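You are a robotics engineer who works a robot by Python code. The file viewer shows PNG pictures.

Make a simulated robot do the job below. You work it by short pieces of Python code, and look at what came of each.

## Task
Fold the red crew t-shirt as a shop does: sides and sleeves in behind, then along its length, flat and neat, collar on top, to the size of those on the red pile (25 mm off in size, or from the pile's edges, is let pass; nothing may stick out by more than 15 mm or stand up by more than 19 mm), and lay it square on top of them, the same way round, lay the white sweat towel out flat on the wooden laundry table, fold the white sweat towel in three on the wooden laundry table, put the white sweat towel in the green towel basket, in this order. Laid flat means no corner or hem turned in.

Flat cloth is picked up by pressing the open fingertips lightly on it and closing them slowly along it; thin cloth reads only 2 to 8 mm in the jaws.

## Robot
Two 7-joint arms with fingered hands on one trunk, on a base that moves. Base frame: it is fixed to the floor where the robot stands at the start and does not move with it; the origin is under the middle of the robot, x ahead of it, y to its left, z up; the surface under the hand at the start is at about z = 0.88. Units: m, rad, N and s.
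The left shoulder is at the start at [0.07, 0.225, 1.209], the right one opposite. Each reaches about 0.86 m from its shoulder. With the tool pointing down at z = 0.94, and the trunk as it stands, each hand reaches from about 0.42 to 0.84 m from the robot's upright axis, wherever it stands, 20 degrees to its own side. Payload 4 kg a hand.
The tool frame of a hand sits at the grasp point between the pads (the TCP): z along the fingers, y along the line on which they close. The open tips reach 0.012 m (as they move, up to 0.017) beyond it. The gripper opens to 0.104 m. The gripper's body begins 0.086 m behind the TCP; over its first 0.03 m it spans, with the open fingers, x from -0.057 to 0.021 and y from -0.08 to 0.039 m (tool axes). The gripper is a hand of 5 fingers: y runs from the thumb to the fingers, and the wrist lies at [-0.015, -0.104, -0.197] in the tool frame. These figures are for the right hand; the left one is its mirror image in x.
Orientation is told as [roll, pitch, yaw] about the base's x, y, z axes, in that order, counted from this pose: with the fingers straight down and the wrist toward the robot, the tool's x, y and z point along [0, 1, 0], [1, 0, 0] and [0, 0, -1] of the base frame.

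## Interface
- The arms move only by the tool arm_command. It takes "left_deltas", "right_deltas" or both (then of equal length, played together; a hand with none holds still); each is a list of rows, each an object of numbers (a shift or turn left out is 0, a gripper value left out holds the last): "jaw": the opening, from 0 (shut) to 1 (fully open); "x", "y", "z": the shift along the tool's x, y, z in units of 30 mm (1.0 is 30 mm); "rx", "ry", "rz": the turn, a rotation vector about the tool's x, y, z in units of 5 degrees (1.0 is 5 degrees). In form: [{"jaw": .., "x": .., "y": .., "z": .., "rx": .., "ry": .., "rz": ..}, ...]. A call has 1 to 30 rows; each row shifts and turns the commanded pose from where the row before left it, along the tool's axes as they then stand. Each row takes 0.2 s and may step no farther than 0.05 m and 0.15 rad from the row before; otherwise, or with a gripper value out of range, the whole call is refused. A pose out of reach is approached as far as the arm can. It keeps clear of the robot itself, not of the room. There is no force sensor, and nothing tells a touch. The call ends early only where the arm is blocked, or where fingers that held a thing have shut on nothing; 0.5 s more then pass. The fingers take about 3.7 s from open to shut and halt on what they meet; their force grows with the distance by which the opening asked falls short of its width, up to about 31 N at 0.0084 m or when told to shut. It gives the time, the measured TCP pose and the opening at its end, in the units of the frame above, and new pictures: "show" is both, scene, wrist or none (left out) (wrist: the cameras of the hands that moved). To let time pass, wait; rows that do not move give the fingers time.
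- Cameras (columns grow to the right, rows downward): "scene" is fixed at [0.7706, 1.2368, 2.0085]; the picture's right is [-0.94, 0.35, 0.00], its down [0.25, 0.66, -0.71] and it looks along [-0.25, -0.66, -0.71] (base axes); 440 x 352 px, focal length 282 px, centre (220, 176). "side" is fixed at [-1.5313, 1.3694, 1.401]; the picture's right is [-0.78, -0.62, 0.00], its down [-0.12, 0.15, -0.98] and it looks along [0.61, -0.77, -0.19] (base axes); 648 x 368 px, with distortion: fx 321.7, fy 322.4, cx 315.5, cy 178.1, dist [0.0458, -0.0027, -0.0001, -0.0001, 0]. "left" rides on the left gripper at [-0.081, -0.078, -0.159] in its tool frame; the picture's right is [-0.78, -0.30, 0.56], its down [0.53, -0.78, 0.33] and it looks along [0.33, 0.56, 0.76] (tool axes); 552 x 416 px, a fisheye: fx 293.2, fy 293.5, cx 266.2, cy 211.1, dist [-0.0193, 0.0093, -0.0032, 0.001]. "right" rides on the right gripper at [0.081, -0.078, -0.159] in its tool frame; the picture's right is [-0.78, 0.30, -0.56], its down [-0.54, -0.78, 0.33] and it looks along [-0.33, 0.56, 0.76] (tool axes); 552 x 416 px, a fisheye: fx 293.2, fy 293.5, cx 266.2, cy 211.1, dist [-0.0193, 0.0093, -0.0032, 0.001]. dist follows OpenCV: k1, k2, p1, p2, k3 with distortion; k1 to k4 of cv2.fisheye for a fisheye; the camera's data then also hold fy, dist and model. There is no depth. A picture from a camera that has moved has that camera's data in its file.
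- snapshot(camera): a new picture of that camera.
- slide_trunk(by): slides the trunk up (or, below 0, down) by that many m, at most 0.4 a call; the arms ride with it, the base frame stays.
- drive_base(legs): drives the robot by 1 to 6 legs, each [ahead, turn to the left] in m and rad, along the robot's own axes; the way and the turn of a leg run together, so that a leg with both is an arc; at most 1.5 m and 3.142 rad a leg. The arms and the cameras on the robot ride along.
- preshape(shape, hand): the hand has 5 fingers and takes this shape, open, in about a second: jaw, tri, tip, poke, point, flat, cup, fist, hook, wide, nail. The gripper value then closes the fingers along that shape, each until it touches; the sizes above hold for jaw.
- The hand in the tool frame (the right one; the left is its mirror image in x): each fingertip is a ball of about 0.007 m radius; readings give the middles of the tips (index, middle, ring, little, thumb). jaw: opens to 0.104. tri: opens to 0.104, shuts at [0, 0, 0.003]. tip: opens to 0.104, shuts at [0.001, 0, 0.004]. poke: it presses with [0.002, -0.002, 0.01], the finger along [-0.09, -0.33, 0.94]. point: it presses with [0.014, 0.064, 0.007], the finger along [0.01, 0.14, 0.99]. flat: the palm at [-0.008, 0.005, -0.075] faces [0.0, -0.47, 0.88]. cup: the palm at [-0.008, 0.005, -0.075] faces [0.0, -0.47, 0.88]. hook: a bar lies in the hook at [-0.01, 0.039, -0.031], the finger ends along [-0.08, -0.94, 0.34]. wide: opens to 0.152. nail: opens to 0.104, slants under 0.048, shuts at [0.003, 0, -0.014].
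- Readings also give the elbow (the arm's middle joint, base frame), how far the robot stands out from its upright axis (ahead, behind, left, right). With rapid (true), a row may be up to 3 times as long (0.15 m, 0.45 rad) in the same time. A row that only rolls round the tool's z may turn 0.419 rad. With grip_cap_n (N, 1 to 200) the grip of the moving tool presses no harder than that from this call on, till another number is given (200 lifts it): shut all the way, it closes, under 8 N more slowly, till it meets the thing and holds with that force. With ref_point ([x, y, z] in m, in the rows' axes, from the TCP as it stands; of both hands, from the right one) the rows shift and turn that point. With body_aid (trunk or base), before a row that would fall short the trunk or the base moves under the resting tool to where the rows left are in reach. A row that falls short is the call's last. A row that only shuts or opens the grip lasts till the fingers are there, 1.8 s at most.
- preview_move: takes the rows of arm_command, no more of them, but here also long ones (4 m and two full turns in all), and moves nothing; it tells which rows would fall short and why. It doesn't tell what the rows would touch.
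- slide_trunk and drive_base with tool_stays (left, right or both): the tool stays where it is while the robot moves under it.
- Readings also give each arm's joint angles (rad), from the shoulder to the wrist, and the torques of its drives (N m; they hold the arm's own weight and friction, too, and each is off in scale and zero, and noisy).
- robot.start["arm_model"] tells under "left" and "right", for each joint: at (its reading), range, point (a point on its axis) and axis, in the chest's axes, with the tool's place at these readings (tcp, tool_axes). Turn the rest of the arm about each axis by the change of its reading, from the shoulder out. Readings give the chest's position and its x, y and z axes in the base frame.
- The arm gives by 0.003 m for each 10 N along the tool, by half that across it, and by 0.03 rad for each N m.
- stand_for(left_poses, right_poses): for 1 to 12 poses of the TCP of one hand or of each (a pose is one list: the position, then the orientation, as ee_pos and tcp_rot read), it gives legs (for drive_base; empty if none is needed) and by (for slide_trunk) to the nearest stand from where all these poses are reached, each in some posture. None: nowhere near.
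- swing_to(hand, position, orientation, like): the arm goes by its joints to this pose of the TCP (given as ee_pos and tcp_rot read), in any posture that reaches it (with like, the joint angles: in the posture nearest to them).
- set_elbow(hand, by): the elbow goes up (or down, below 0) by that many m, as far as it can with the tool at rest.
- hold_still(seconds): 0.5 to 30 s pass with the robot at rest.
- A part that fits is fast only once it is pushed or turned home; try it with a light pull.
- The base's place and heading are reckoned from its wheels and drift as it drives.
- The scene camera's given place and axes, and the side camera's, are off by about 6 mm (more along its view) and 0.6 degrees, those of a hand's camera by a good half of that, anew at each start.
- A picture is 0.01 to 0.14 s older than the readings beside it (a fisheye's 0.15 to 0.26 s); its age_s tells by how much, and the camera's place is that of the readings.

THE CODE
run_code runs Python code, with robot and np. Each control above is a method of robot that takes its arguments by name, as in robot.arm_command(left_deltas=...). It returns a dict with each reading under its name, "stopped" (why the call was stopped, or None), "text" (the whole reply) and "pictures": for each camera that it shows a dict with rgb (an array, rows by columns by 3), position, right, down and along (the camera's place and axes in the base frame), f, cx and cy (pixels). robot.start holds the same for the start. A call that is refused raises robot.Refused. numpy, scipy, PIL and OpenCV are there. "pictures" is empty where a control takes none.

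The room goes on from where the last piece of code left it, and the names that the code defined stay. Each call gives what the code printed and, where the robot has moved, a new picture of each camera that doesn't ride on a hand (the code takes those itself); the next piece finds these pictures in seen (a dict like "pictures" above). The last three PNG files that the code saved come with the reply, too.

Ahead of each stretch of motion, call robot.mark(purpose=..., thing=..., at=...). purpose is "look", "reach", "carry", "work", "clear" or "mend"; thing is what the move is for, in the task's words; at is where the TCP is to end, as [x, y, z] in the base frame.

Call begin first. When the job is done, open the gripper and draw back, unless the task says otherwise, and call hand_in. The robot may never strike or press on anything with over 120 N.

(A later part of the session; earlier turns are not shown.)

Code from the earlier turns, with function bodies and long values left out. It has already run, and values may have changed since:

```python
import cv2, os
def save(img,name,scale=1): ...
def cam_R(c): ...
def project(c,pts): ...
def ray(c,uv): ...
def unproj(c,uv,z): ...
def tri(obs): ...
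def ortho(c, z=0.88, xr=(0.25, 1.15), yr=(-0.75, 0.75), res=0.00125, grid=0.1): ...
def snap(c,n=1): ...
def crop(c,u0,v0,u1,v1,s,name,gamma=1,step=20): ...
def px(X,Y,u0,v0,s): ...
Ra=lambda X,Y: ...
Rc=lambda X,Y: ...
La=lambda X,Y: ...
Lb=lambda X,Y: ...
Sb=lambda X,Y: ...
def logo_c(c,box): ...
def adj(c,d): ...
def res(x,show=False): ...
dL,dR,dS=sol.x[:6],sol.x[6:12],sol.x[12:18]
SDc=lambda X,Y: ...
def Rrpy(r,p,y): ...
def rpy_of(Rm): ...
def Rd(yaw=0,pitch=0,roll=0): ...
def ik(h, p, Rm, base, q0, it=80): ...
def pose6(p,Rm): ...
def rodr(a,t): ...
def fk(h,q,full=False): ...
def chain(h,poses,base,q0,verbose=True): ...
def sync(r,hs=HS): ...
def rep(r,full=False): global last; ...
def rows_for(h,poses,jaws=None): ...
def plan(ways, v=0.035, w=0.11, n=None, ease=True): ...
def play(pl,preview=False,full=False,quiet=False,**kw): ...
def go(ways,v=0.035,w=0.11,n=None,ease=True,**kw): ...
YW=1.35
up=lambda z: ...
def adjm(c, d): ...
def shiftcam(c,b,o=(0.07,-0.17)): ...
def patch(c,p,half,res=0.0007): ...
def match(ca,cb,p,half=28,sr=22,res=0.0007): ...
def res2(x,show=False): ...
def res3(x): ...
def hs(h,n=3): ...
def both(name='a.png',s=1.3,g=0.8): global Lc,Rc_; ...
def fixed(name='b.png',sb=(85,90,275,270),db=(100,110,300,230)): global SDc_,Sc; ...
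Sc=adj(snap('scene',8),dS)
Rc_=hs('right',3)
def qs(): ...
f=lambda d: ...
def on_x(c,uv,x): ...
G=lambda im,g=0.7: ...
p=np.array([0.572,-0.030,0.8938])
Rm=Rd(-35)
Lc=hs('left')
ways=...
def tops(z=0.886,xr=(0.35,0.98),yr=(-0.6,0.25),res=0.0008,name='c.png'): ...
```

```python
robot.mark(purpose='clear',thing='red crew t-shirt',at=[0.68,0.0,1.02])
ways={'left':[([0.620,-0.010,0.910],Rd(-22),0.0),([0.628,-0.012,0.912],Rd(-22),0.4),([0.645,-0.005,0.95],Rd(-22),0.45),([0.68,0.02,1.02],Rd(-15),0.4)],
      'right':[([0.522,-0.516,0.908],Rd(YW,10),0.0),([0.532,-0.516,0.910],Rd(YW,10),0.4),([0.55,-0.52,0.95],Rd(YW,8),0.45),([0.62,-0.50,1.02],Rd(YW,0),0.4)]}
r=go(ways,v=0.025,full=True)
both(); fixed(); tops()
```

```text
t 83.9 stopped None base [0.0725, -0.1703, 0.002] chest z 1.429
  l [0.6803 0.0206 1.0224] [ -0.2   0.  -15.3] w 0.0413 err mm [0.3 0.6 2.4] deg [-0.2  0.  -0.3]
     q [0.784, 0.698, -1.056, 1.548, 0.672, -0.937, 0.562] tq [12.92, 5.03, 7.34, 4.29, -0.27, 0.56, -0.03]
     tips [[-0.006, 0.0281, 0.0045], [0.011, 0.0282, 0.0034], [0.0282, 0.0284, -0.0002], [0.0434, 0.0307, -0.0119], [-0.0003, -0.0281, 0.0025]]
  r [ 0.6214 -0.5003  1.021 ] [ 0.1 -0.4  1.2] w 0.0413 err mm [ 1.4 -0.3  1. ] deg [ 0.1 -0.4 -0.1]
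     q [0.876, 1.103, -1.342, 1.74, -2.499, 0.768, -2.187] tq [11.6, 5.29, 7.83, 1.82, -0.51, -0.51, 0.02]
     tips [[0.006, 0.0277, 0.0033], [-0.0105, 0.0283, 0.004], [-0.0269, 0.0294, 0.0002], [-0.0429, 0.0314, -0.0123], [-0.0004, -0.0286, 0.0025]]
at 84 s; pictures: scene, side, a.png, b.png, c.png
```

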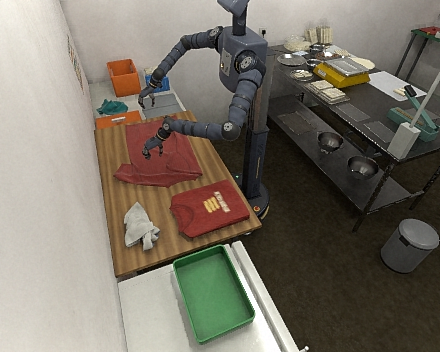

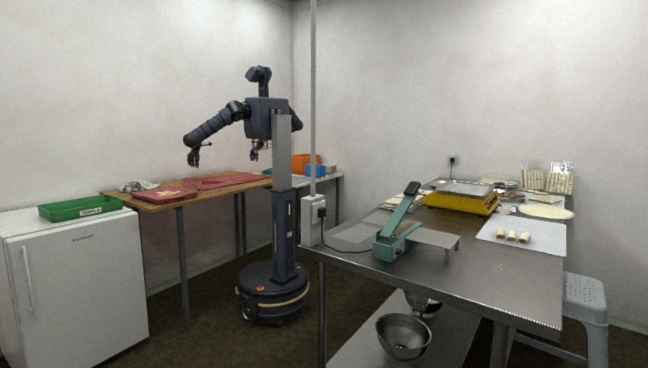

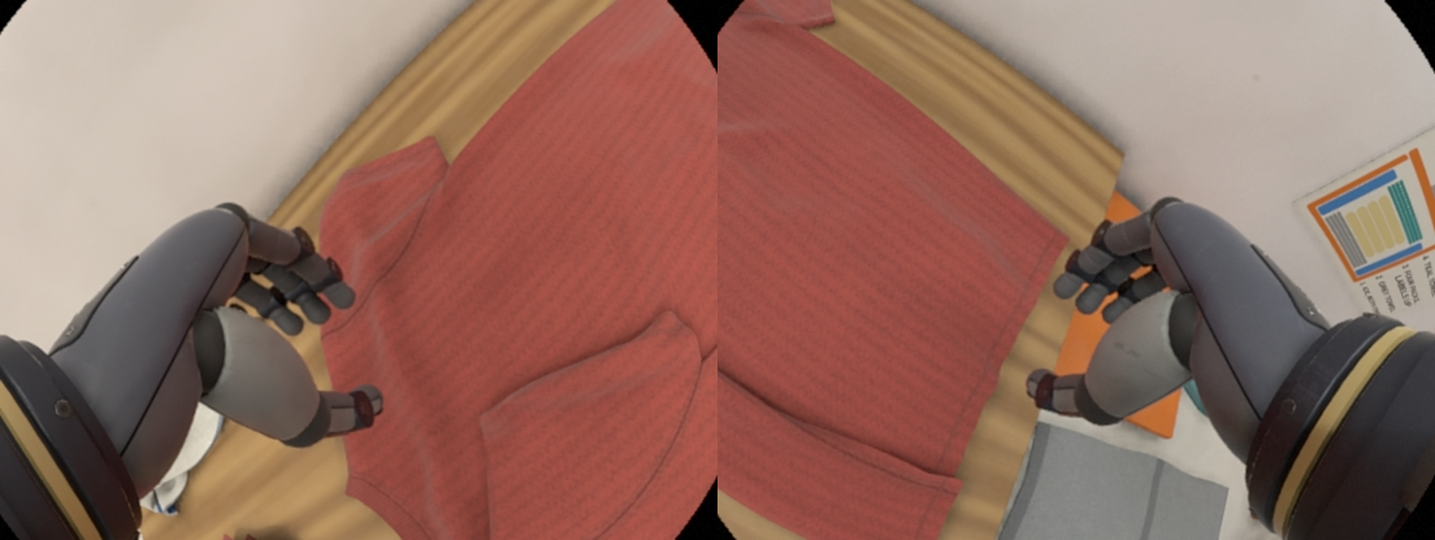

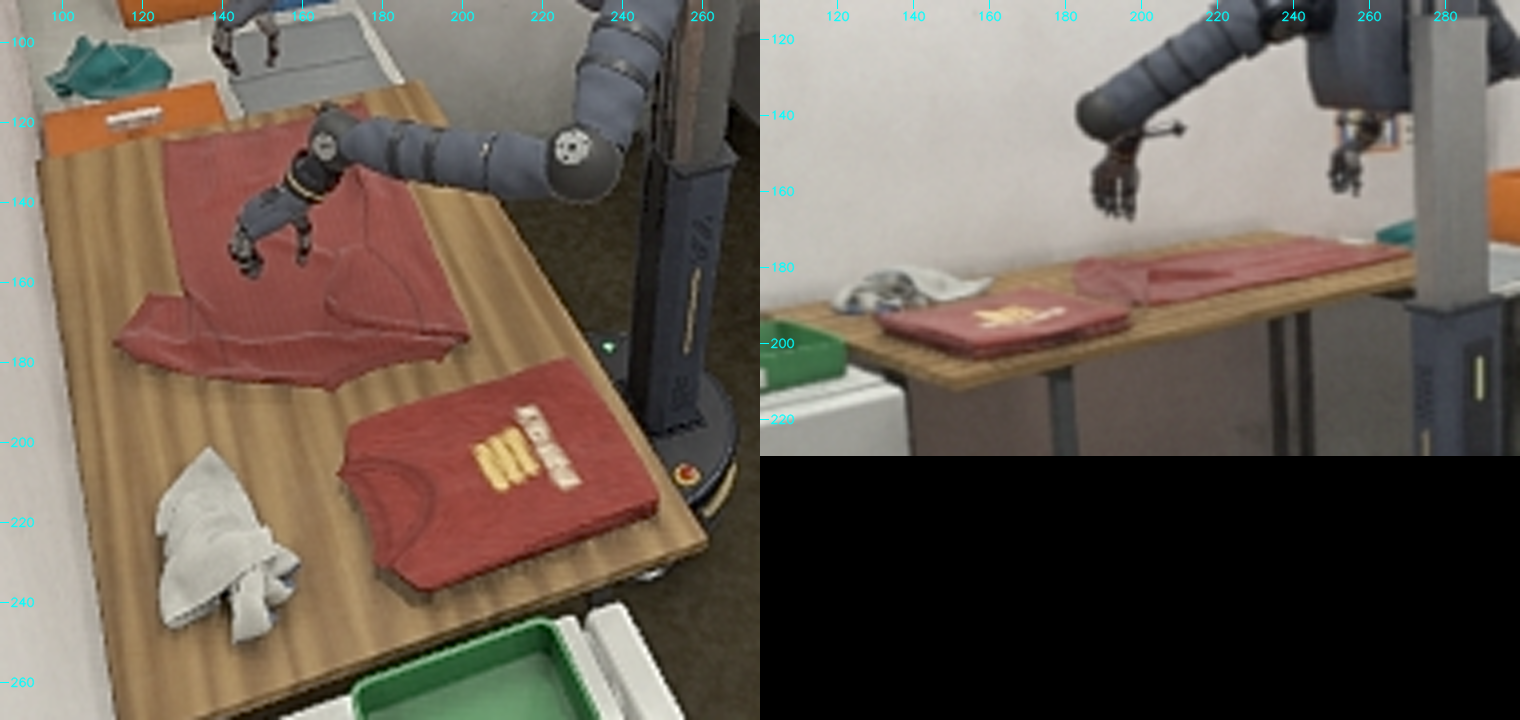

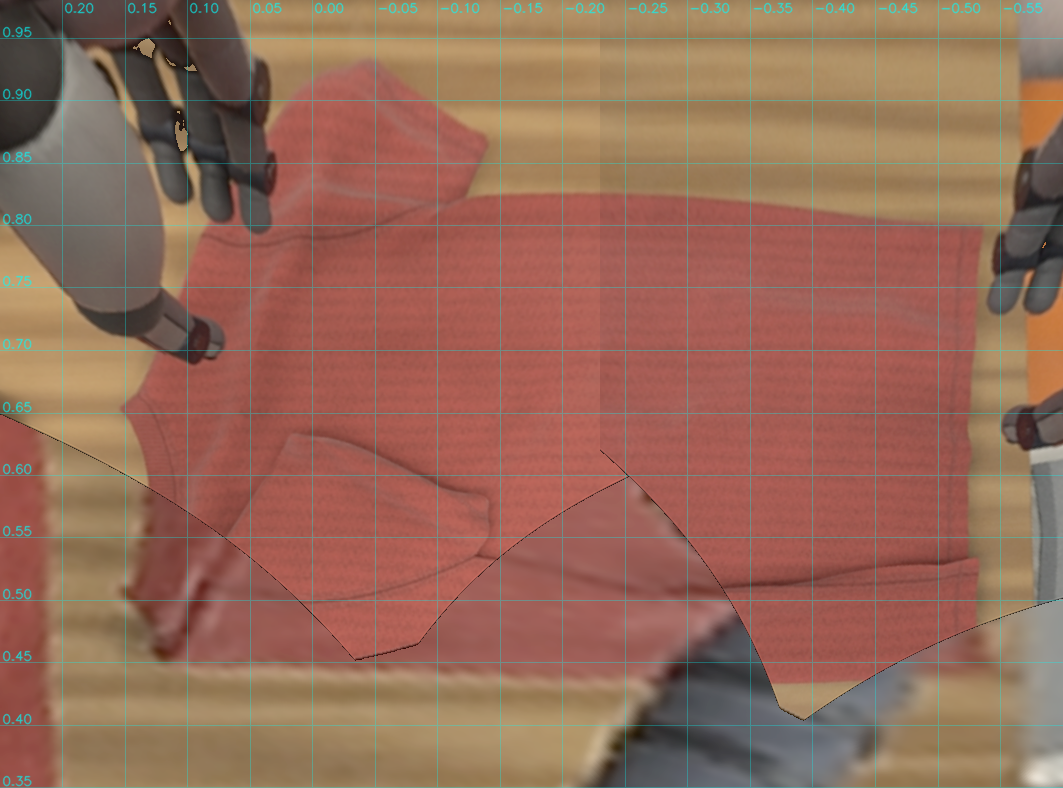

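```python
qa,qb=qs(); b=(0.135,-0.1703,0,1.25)
chain('left',[([0.903,-0.05,0.894],Rd(-35)),([0.72,-0.035,1.05],Rd(-15)),([0.54,-0.03,0.91],Rd(10,10))],b,qa)
chain('right',[([0.785,-0.508,0.892],Rd(0)),([0.72,-0.51,0.95],Rd(0)),([0.65,-0.51,0.905],Rd(0))],b,qb)
Lp1=Lc
robot.mark(purpose='reach',thing='red crew t-shirt',at=[0.90,-0.05,0.95])
r=robot.slide_trunk(by=-0.18,tool_stays='both'); sync(r); rep(r)
r=robot.drive_base(legs=[[0.063,0]]); sync(r); rep(r)
Lp2=hs('left')
ways={'left':[([0.895,-0.045,0.955],Rd(-35),0.4)],'right':[([0.785,-0.508,0.935],Rd(0),0.4)]}
pr=go(ways,preview=True)
if 'every row is in reach' in pr['text']:
    r=go(ways,v=0.03,full=True)
    both(); Sc=adj(snap('scene',3),dS)
    save(G(np.hstack([ortho(Lc,0.885,(0.75,1.0),(-0.18,0.1),0.0004,0.02),ortho(Rc_,0.883,(0.65,0.9),(-0.58,-0.3),0.0004,0.02)])),'c.png')
```

```text
l [ 0.9  -0.05  0.89] ok  [ 1.27  0.02 -0.92  0.17  1.29 -0.83 -0.67] elb [0.52 0.04 1.16]
   l [ 0.72 -0.04  1.05] ok  [ 1.36  0.75 -1.31  1.84  0.98 -1.27  0.83] elb [0.46 0.26 1.2 ]
   l [ 0.54 -0.03  0.91] ok  [ 1.13  0.81 -1.58  2.28  0.66 -1.56  1.67] elb [0.42 0.28 1.15]
   r [ 0.78 -0.51  0.89] ok  [ 1.35  0.91 -1.74  1.39 -2.12  0.68 -2.35] elb [ 0.42 -0.64  1.2 ]
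   r [ 0.72 -0.51  0.95] ok  [ 1.36  1.13 -1.62  1.74 -2.18  0.87 -2.29] elb [ 0.36 -0.69  1.22]
   r [ 0.65 -0.51  0.9 ] ok  [ 1.06  1.27 -1.45  1.95 -2.41  0.85 -2.15] elb [ 0.31 -0.7   1.19]
t 87.1 stopped None base [0.0725, -0.1703, 0.002] chest z 1.2496
  l [0.6808 0.0207 1.0234] [ -0.2  -0.1 -15.3] w 0.0413 err mm [0. 0. 0.] deg [0. 0. 0.]
  r [ 0.6213 -0.5     1.022 ] [ 0.1 -0.4  1.3] w 0.0417 err mm [0. 0. 0.] deg [0. 0. 0.]
t 88.7 stopped None base [0.1385, -0.1734, 0.0] chest z 1.2496
  l [0.744  0.02   1.0215] [ -0.2   0.1 -15.3] w 0.0413 err mm [0. 0. 0.] deg [0. 0. 0.]
  r [ 0.6852 -0.5001  1.0201] [ 0.1 -0.2  1.3] w 0.0417 err mm [0. 0. 0.] deg [0. 0. 0.]
8 rows: every row is in reach
left fingertips at the last pose, as now bent (base frame): [[0.913, -0.066, 0.951], [0.923, -0.052, 0.951], [0.934, -0.039, 0.955], [0.944, -0.028, 0.967], [0.87, -0.029, 0.952]]
right fingertips at the last pose, as now bent (base frame): [[0.812, -0.503, 0.932], [0.812, -0.52, 0.932], [0.813, -0.536, 0.936], [0.815, -0.552, 0.948], [0.755, -0.509, 0.933]]
t 91.5 stopped None base [0.1382, -0.1734, 0.0] chest z 1.2497
  l [ 0.8932 -0.0452  0.9549] [  0.1   0.1 -34.9] w 0.0413 err mm [-1.8 -0.2 -0.1] deg [0.2 0.  0.1]
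     q [1.229, 0.229, -0.969, 0.677, 1.159, -0.995, -0.333] tq [18.23, 1.04, 4.5, 4.16, 0.19, 0.74, 0.0]
     tips [[-0.006, 0.0281, 0.0045], [0.011, 0.0282, 0.0034], [0.0282, 0.0284, -0.0002], [0.0434, 0.0307, -0.0119], [-0.0003, -0.0281, 0.0025]]
  r [ 0.7834 -0.5086  0.9365] [ 0.1 -0.3 -0.1] w 0.0417 err mm [-1.6 -0.6  1.5] deg [ 0.1 -0.3 -0.1]
     q [1.129, 0.949, -1.274, 1.477, -2.189, 0.925, -2.498] tq [16.07, 3.6, 8.14, 1.54, -0.38, -0.61, 0.01]
     tips [[0.006, 0.0277, 0.0033], [-0.0105, 0.0283, 0.004], [-0.0269, 0.0294, 0.0002], [-0.0429, 0.0314, -0.0123], [-0.0004, -0.0286, 0.0025]]
at 91 s; pictures: scene, side, a.png, c.png
```

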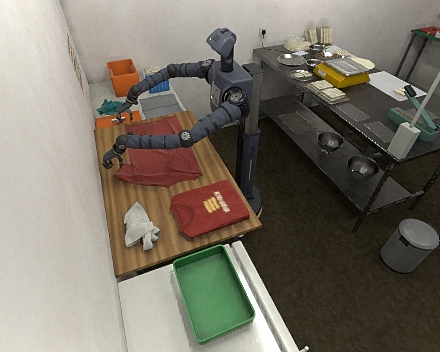

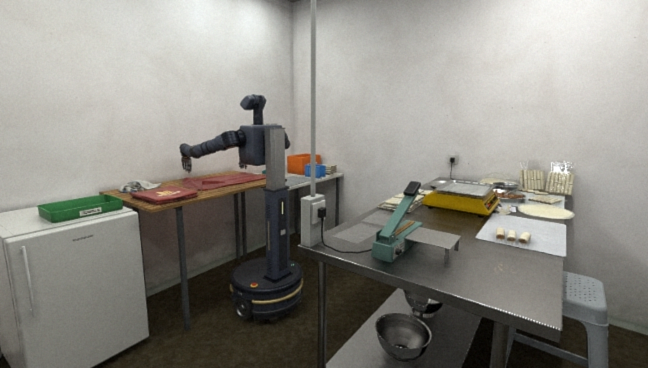

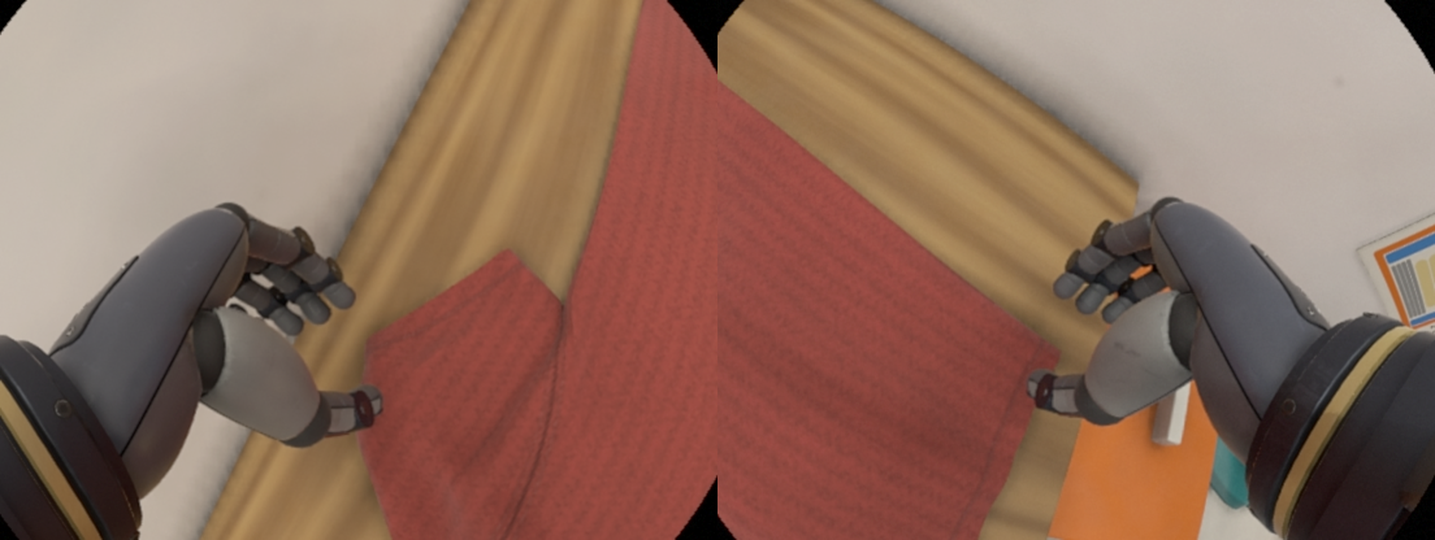

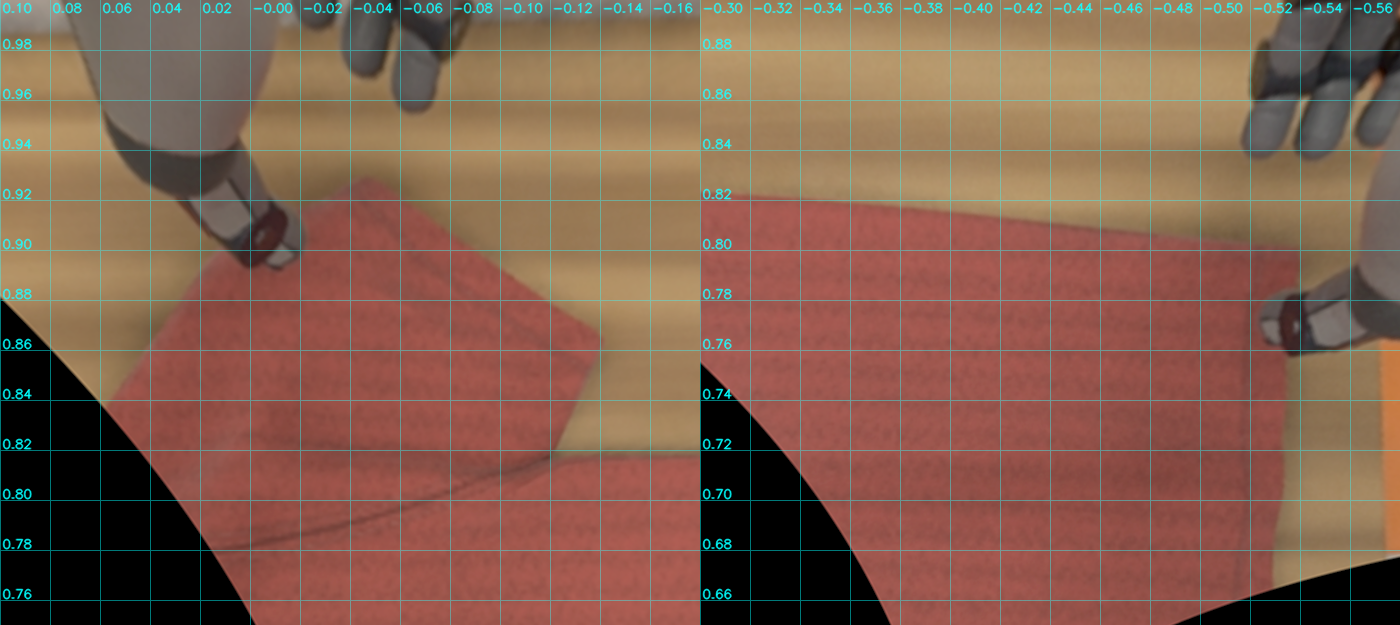

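```python
pl_=np.array([0.900,-0.053,0.8897]); pr_=np.array([0.783,-0.513,0.8897])
ways={'left':[(pl_,Rd(-28))],'right':[(pr_,Rd(0))]}
pr=go(ways,preview=True)
r=go(ways,v=0.02,full=True)
r=go({'left':[(pl_,Rd(-28),0.0)],'right':[(pr_,Rd(0),0.0)]},n=8,ease=False,full=True,grip_cap_n=10)
both('c.png')
robot.mark(purpose='work',thing='red crew t-shirt',at=[0.545,-0.03,0.91])
ways={'left':[([0.875,-0.04,0.96],Rd(-24)),([0.82,-0.03,1.03],Rd(-15))],'right':[([0.78,-0.515,0.915],Rd(0)),([0.76,-0.517,0.94],Rd(0))]}
r=go(ways,v=0.025,full=True)
both(); fixed()
```

```text
4 rows: every row is in reach
left fingertips at the last pose, as now bent (base frame): [[0.921, -0.072, 0.886], [0.929, -0.057, 0.886], [0.938, -0.042, 0.89], [0.946, -0.03, 0.902], [0.873, -0.04, 0.887]]
right fingertips at the last pose, as now bent (base frame): [[0.81, -0.508, 0.887], [0.81, -0.525, 0.887], [0.811, -0.541, 0.891], [0.813, -0.557, 0.903], [0.753, -0.514, 0.888]]
t 93.2 stopped None base [0.1382, -0.1734, 0.0] chest z 1.2498
  l [ 0.8983 -0.0534  0.893 ] [  0.   0. -28.] w 0.0417 err mm [-1.7 -0.4  3.3] deg [-0. -0. -0.]
     q [1.171, 0.14, -0.977, 0.522, 1.082, -0.841, -0.262] tq [15.7, 0.12, 3.03, 3.28, 0.19, 0.37, -0.13]
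     tips [[-0.006, 0.0281, 0.0045], [0.011, 0.0282, 0.0034], [0.0282, 0.0284, -0.0002], [0.0434, 0.0307, -0.0119], [0.0009, -0.0291, 0.0032]]
  r [ 0.7818 -0.5132  0.8934] [ 0.1 -0.3 -0.1] w 0.0413 err mm [-1.2 -0.2  3.7] deg [ 0.1 -0.3 -0.1]
     q [1.063, 0.925, -1.293, 1.412, -2.227, 0.833, -2.492] tq [14.28, 3.71, 6.74, 1.43, -0.24, -0.29, -0.04]
     tips [[0.006, 0.0277, 0.0033], [-0.0105, 0.0283, 0.004], [-0.0269, 0.0294, 0.0002], [-0.0429, 0.0314, -0.0123], [0.0001, -0.0289, 0.0026]]
t 96.8 stopped None base [0.1382, -0.1734, 0.0] chest z 1.2497
  l [ 0.8984 -0.0529  0.8913] [ -0.1  -0.1 -28. ] w 0.0121 err mm [-1.6  0.1  1.6] deg [-0.2 -0.  -0. ]
     q [1.169, 0.141, -0.976, 0.522, 1.082, -0.838, -0.262] tq [16.6, 0.31, 3.15, 3.69, 0.17, 0.46, -0.05]
     tips [[-0.0064, 0.0103, 0.0028], [0.0115, 0.012, 0.0031], [0.0277, 0.0075, -0.0007], [0.0428, 0.0095, -0.0124], [-0.0013, -0.007, -0.0006]]
  r [ 0.782  -0.5137  0.892 ] [ 0.1 -0.3 -0.1] w 0.0121 err mm [-1.  -0.7  2.3] deg [ 0.1 -0.3 -0.1]
     q [1.059, 0.925, -1.293, 1.41, -2.229, 0.827, -2.492] tq [15.2, 3.59, 7.58, 0.95, -0.42, -0.51, -0.01]
     tips [[0.0056, 0.0109, 0.0034], [-0.0111, 0.0099, 0.0016], [-0.0266, 0.0082, -0.0002], [-0.0422, 0.01, -0.0113], [0.0011, -0.0057, -0.0009]]
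t 99.1 stopped None base [0.1382, -0.1734, 0.0] chest z 1.2494
  l [ 0.8182 -0.0301  1.0299] [  0.1  -0.2 -14.8] w 0.0105 err mm [-1.8 -0.1 -0.1] deg [ 0.1 -0.3  0.2]
     q [1.194, 0.515, -1.023, 1.403, 0.874, -1.269, 0.489] tq [16.22, 1.66, 7.28, 2.26, -0.38, 0.57, -0.15]
     tips [[-0.0078, 0.0097, 0.0025], [0.0115, 0.012, 0.0031], [0.0272, 0.0069, 0.0003], [0.0429, 0.0095, -0.0114], [-0.0006, -0.0058, 0.0006]]
  r [ 0.7595 -0.5175  0.9404] [ 0.1 -0.3 -0.2] w 0.0078 err mm [-0.5 -0.5  0.4] deg [ 0.1 -0.3 -0.2]
     q [1.108, 1.03, -1.267, 1.578, -2.196, 0.93, -2.466] tq [14.53, 3.49, 8.36, 0.83, -0.39, -0.48, -0.04]
     tips [[0.0057, 0.0111, 0.0041], [-0.01, 0.0094, 0.0029], [-0.0269, 0.0058, -0.0003], [-0.0436, 0.0081, -0.0128], [0.0007, -0.004, 0.0014]]
at 100 s; pictures: scene, side, c.png, a.png, b.png
```

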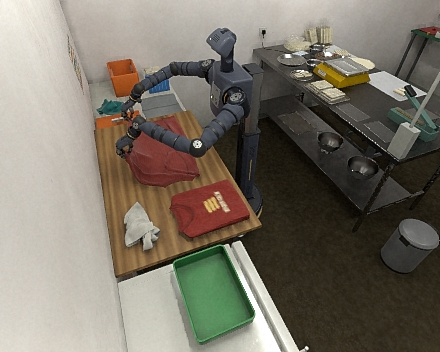

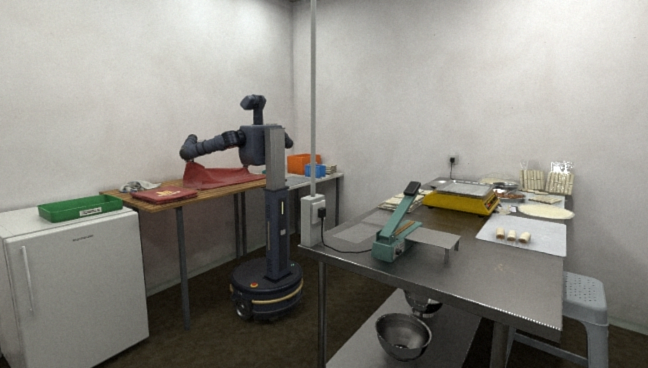

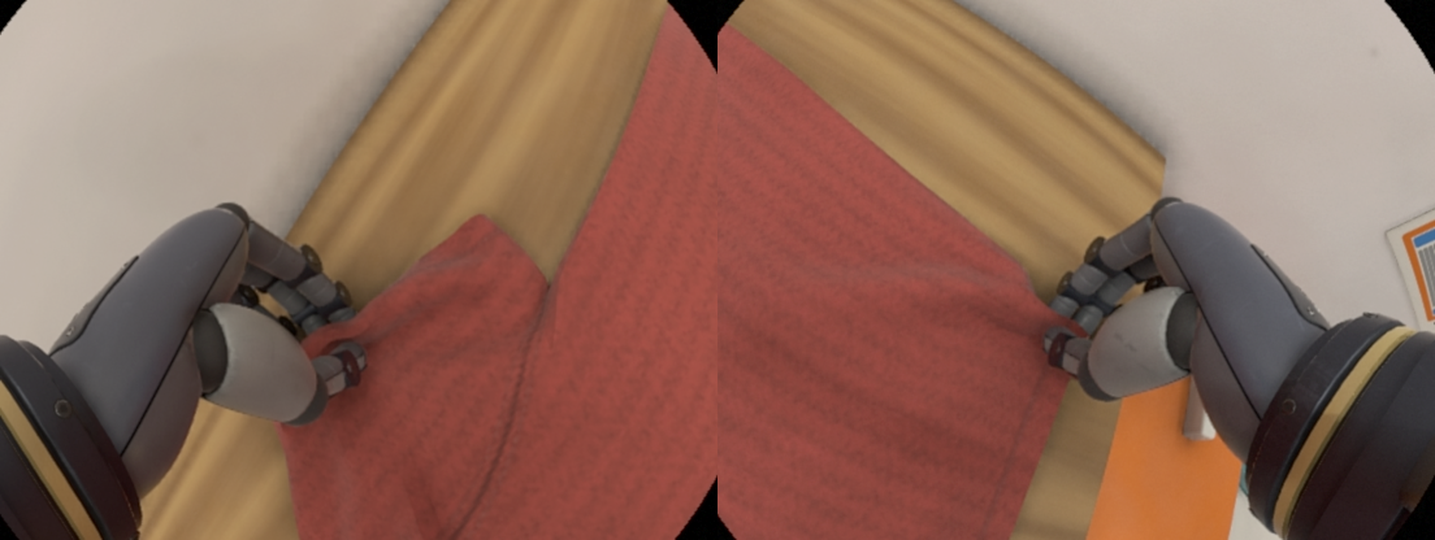

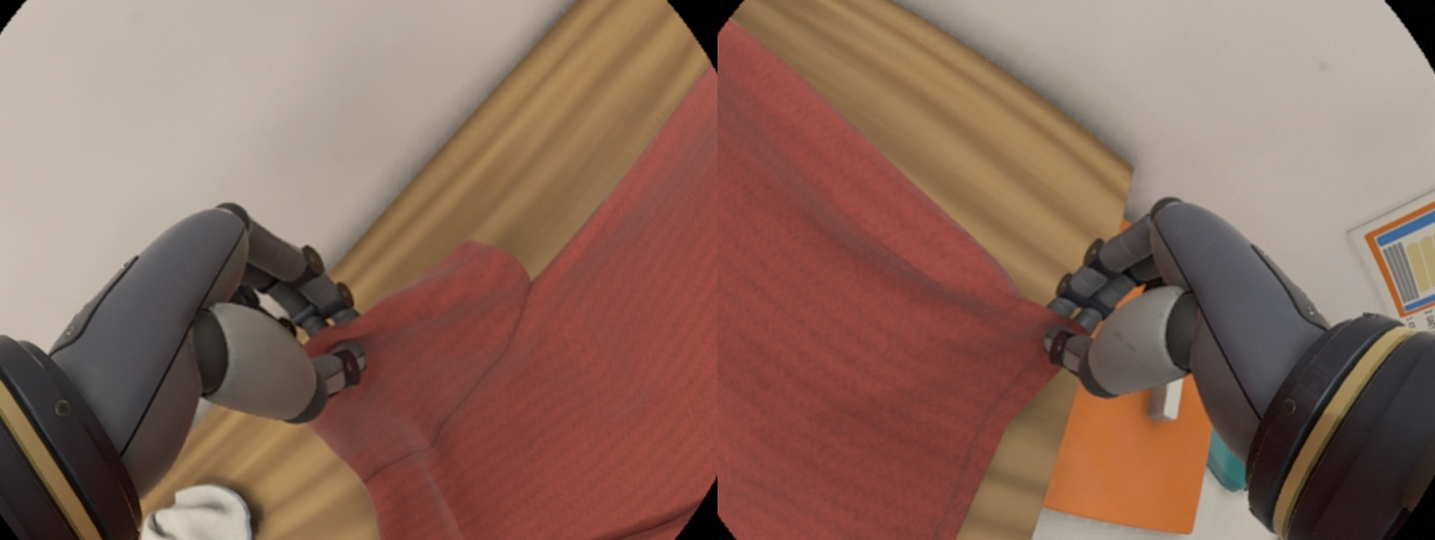

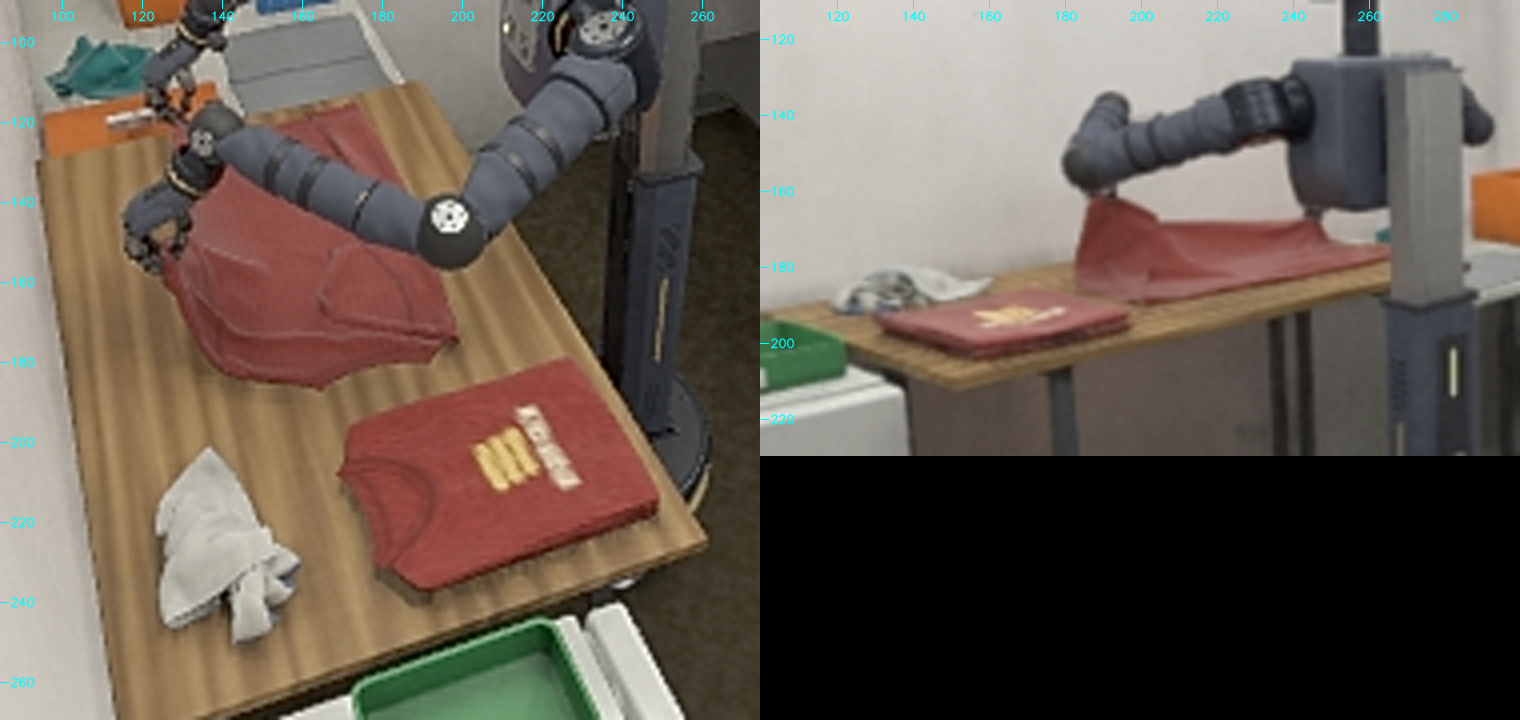

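```python
save(G(ortho(Sc,0.885,(0.35,0.95),(-0.6,0.25),0.0008,0.05)),'c.png')
```

```text
at 100 s; pictures: c.png
```

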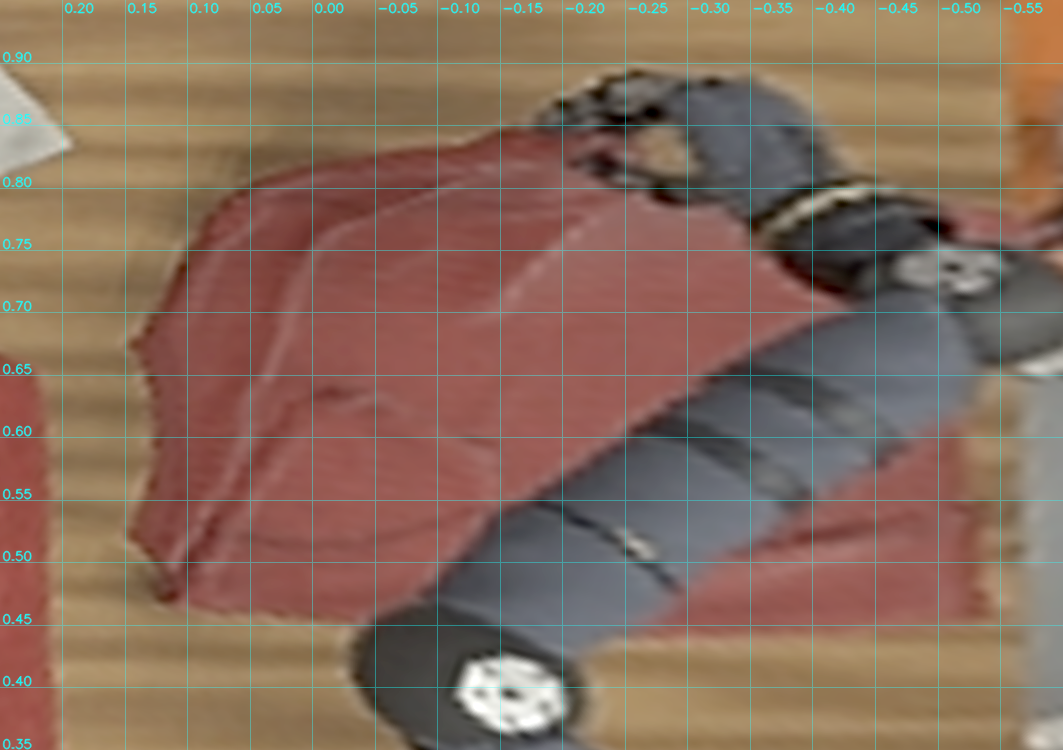

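```python
ways={'left':[([0.74,-0.022,1.06],Rd(-5,0)),([0.645,-0.018,1.015],Rd(8,5)),([0.575,-0.016,0.93],Rd(18,8))],
      'right':[([0.725,-0.518,0.95],Rd(0)),([0.69,-0.518,0.938],Rd(0)),([0.668,-0.518,0.914],Rd(0))]}
pr=go(ways,preview=True)
if 'every row is in reach' in pr['text']:
    r=go(ways,v=0.022,full=True)
    both(); fixed(); tops()
```

```text
11 rows: every row is in reach
left fingertips at the last pose, as now bent (base frame): [[0.585, -0.02, 0.925], [0.581, -0.003, 0.925], [0.572, 0.012, 0.929], [0.571, 0.028, 0.94], [0.568, -0.019, 0.93]]
right fingertips at the last pose, as now bent (base frame): [[0.678, -0.512, 0.911], [0.676, -0.529, 0.912], [0.673, -0.545, 0.915], [0.675, -0.561, 0.927], [0.663, -0.517, 0.914]]
t 103.3 stopped None base [0.1382, -0.1734, 0.0] chest z 1.2494
  l [ 0.5731 -0.0167  0.9298] [-0.2  8.2 18. ] w 0.0105 err mm [-1.9 -0.7 -0.2] deg [-0.3  0.1  0. ]
     q [0.833, 0.752, -1.148, 2.227, 0.565, -1.777, 1.517] tq [10.24, 3.61, 6.74, 2.75, -0.58, -0.14, -0.11]
     tips [[-0.0078, 0.0097, 0.0025], [0.0115, 0.012, 0.0031], [0.0272, 0.0069, 0.0003], [0.0429, 0.0095, -0.0114], [0.0001, -0.0076, 0.0013]]
  r [ 0.6671 -0.5182  0.915 ] [ 0.1 -0.3 -0.1] w 0.0043 err mm [-0.9 -0.2  1. ] deg [ 0.1 -0.3 -0.1]
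     q [0.962, 1.248, -1.286, 1.908, -2.354, 0.88, -2.244] tq [11.11, 5.49, 7.89, 1.03, -0.55, -0.36, 0.03]
     tips [[0.0057, 0.0101, 0.0041], [-0.0111, 0.0083, 0.0034], [-0.0268, 0.0035, -0.0008], [-0.0435, 0.0066, -0.0129], [0.0007, -0.004, 0.0014]]
at 104 s; pictures: scene, side, a.png, b.png, c.png
```

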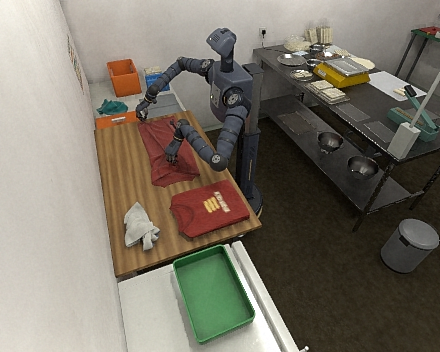

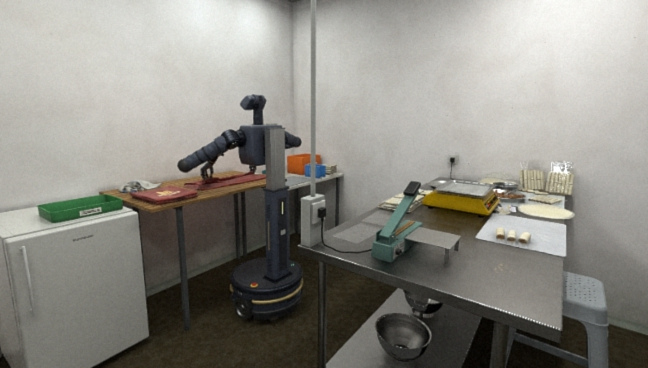

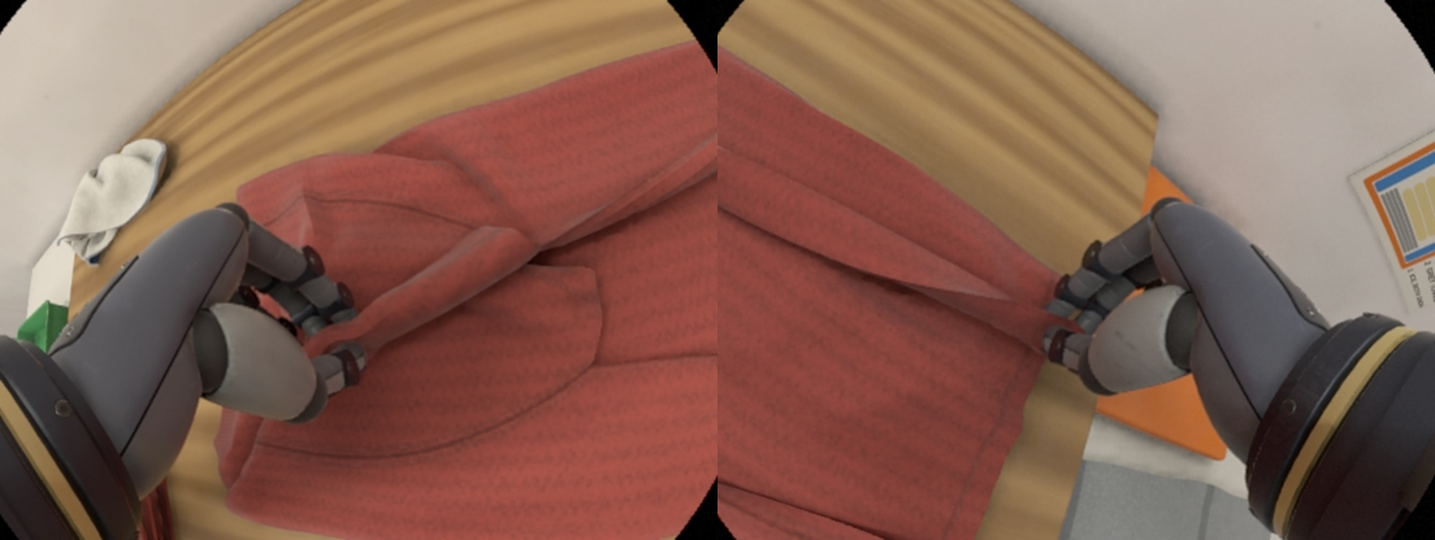

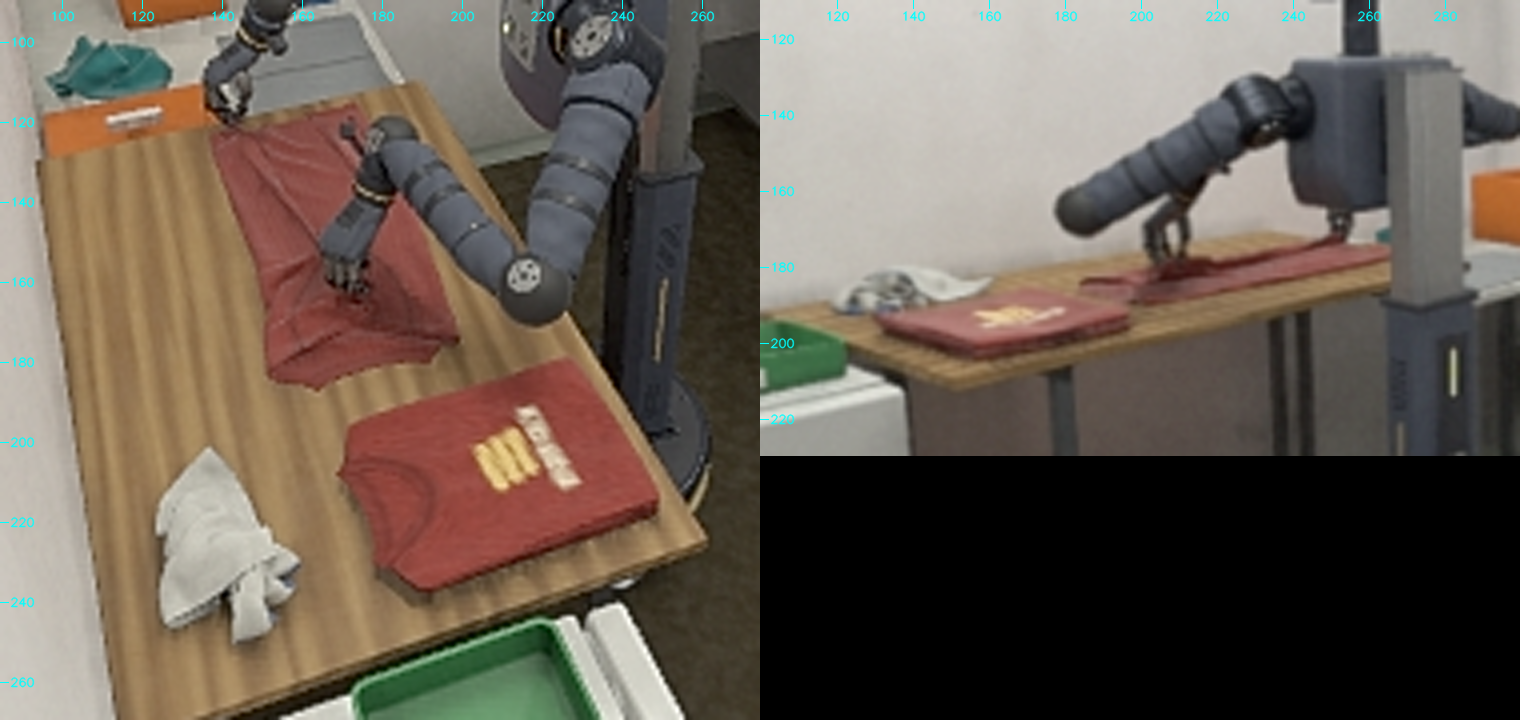

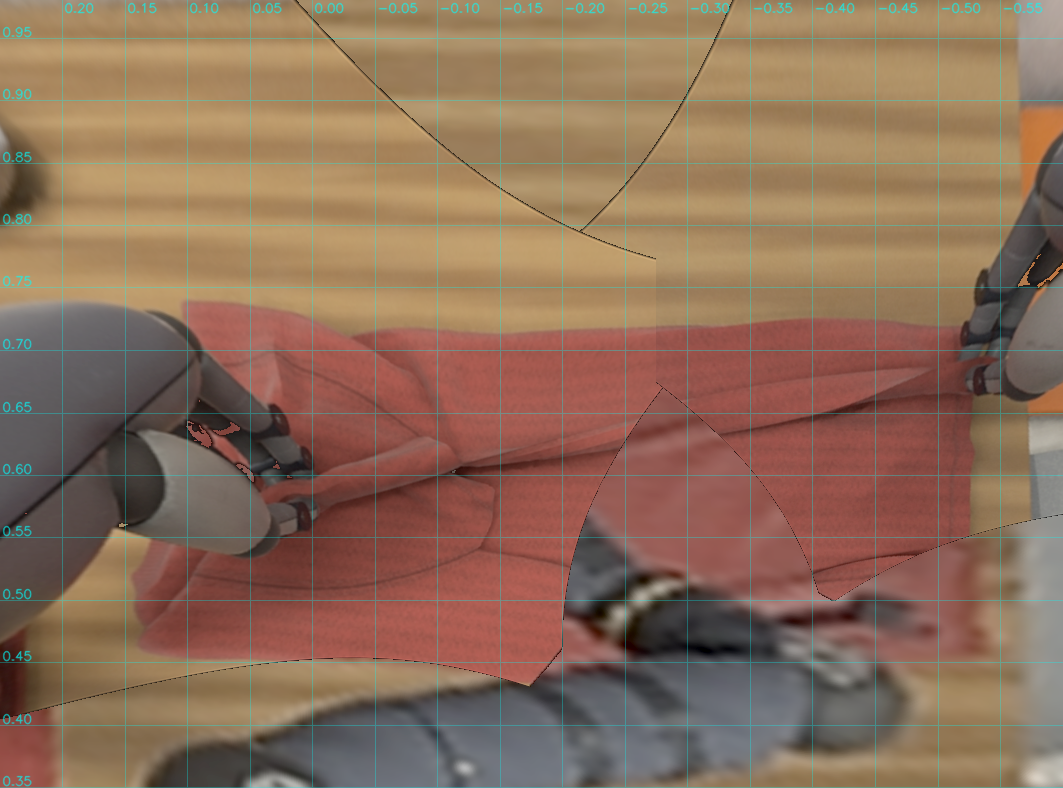

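```python
ways={'left':[([0.552,-0.030,0.912],Rd(15,8))],'right':[([0.660,-0.517,0.904],Rd(0))]}
r=go(ways,v=0.012,quiet=True)
robot.mark(purpose='clear',thing='red crew t-shirt',at=[0.56,-0.03,1.0])
ways={'left':[([0.535,-0.034,0.912],Rd(12,10),0.22),([0.505,-0.04,0.916],Rd(8,14),0.33),([0.505,-0.04,0.95],Rd(5,14),0.35),([0.56,-0.04,1.0],Rd(0,5),0.35)],
      'right':[([0.645,-0.517,0.903],Rd(0),0.22),([0.605,-0.517,0.905],Rd(0),0.33),([0.60,-0.517,0.94],Rd(0),0.35),([0.62,-0.49,1.0],Rd(0),0.35)]}
pr=go(ways,preview=True)
if 'every row is in reach' in pr['text']:
    r=go(ways,v=0.015,full=True)
    both(); fixed(); tops()
```

```text
12 rows: every row is in reach
left fingertips at the last pose, as now bent (base frame): [[0.568, -0.047, 0.996], [0.57, -0.029, 0.996], [0.566, -0.012, 0.999], [0.569, 0.003, 1.011], [0.552, -0.04, 1.0]]
right fingertips at the last pose, as now bent (base frame): [[0.628, -0.484, 0.997], [0.626, -0.501, 0.998], [0.622, -0.517, 1.001], [0.624, -0.533, 1.013], [0.614, -0.489, 1.0]]
t 108.7 stopped None base [0.1382, -0.1734, 0.0] chest z 1.25
  l [ 0.5594 -0.0401  1.0005] [-0.2  4.9  0.2] w 0.0359 err mm [-0.6 -0.1  0.5] deg [-0.2 -0.1  0.2]
     q [0.951, 0.756, -1.084, 2.368, 0.707, -1.785, 1.3] tq [9.48, 3.94, 5.95, 2.38, -0.82, 0.26, 0.01]
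     tips [[-0.0057, 0.0249, 0.0038], [0.0113, 0.025, 0.004], [0.0275, 0.0268, 0.0004], [0.0436, 0.028, -0.0125], [0.0008, -0.0263, 0.0022]]
  r [ 0.6187 -0.4902  1.0004] [ 0.1 -0.3 -0.1] w 0.0359 err mm [-1.3 -0.2  0.4] deg [ 0.1 -0.3 -0.1]
     q [1.028, 1.363, -1.162, 2.194, -2.244, 1.108, -2.194] tq [9.21, 5.16, 7.91, 0.59, -0.65, -0.51, 0.06]
     tips [[0.0059, 0.0246, 0.0037], [-0.0112, 0.0251, 0.0037], [-0.0273, 0.0253, -0.0001], [-0.043, 0.0275, -0.0123], [-0.0015, -0.026, 0.0035]]
at 109 s; pictures: scene, side, a.png, b.png, c.png
```

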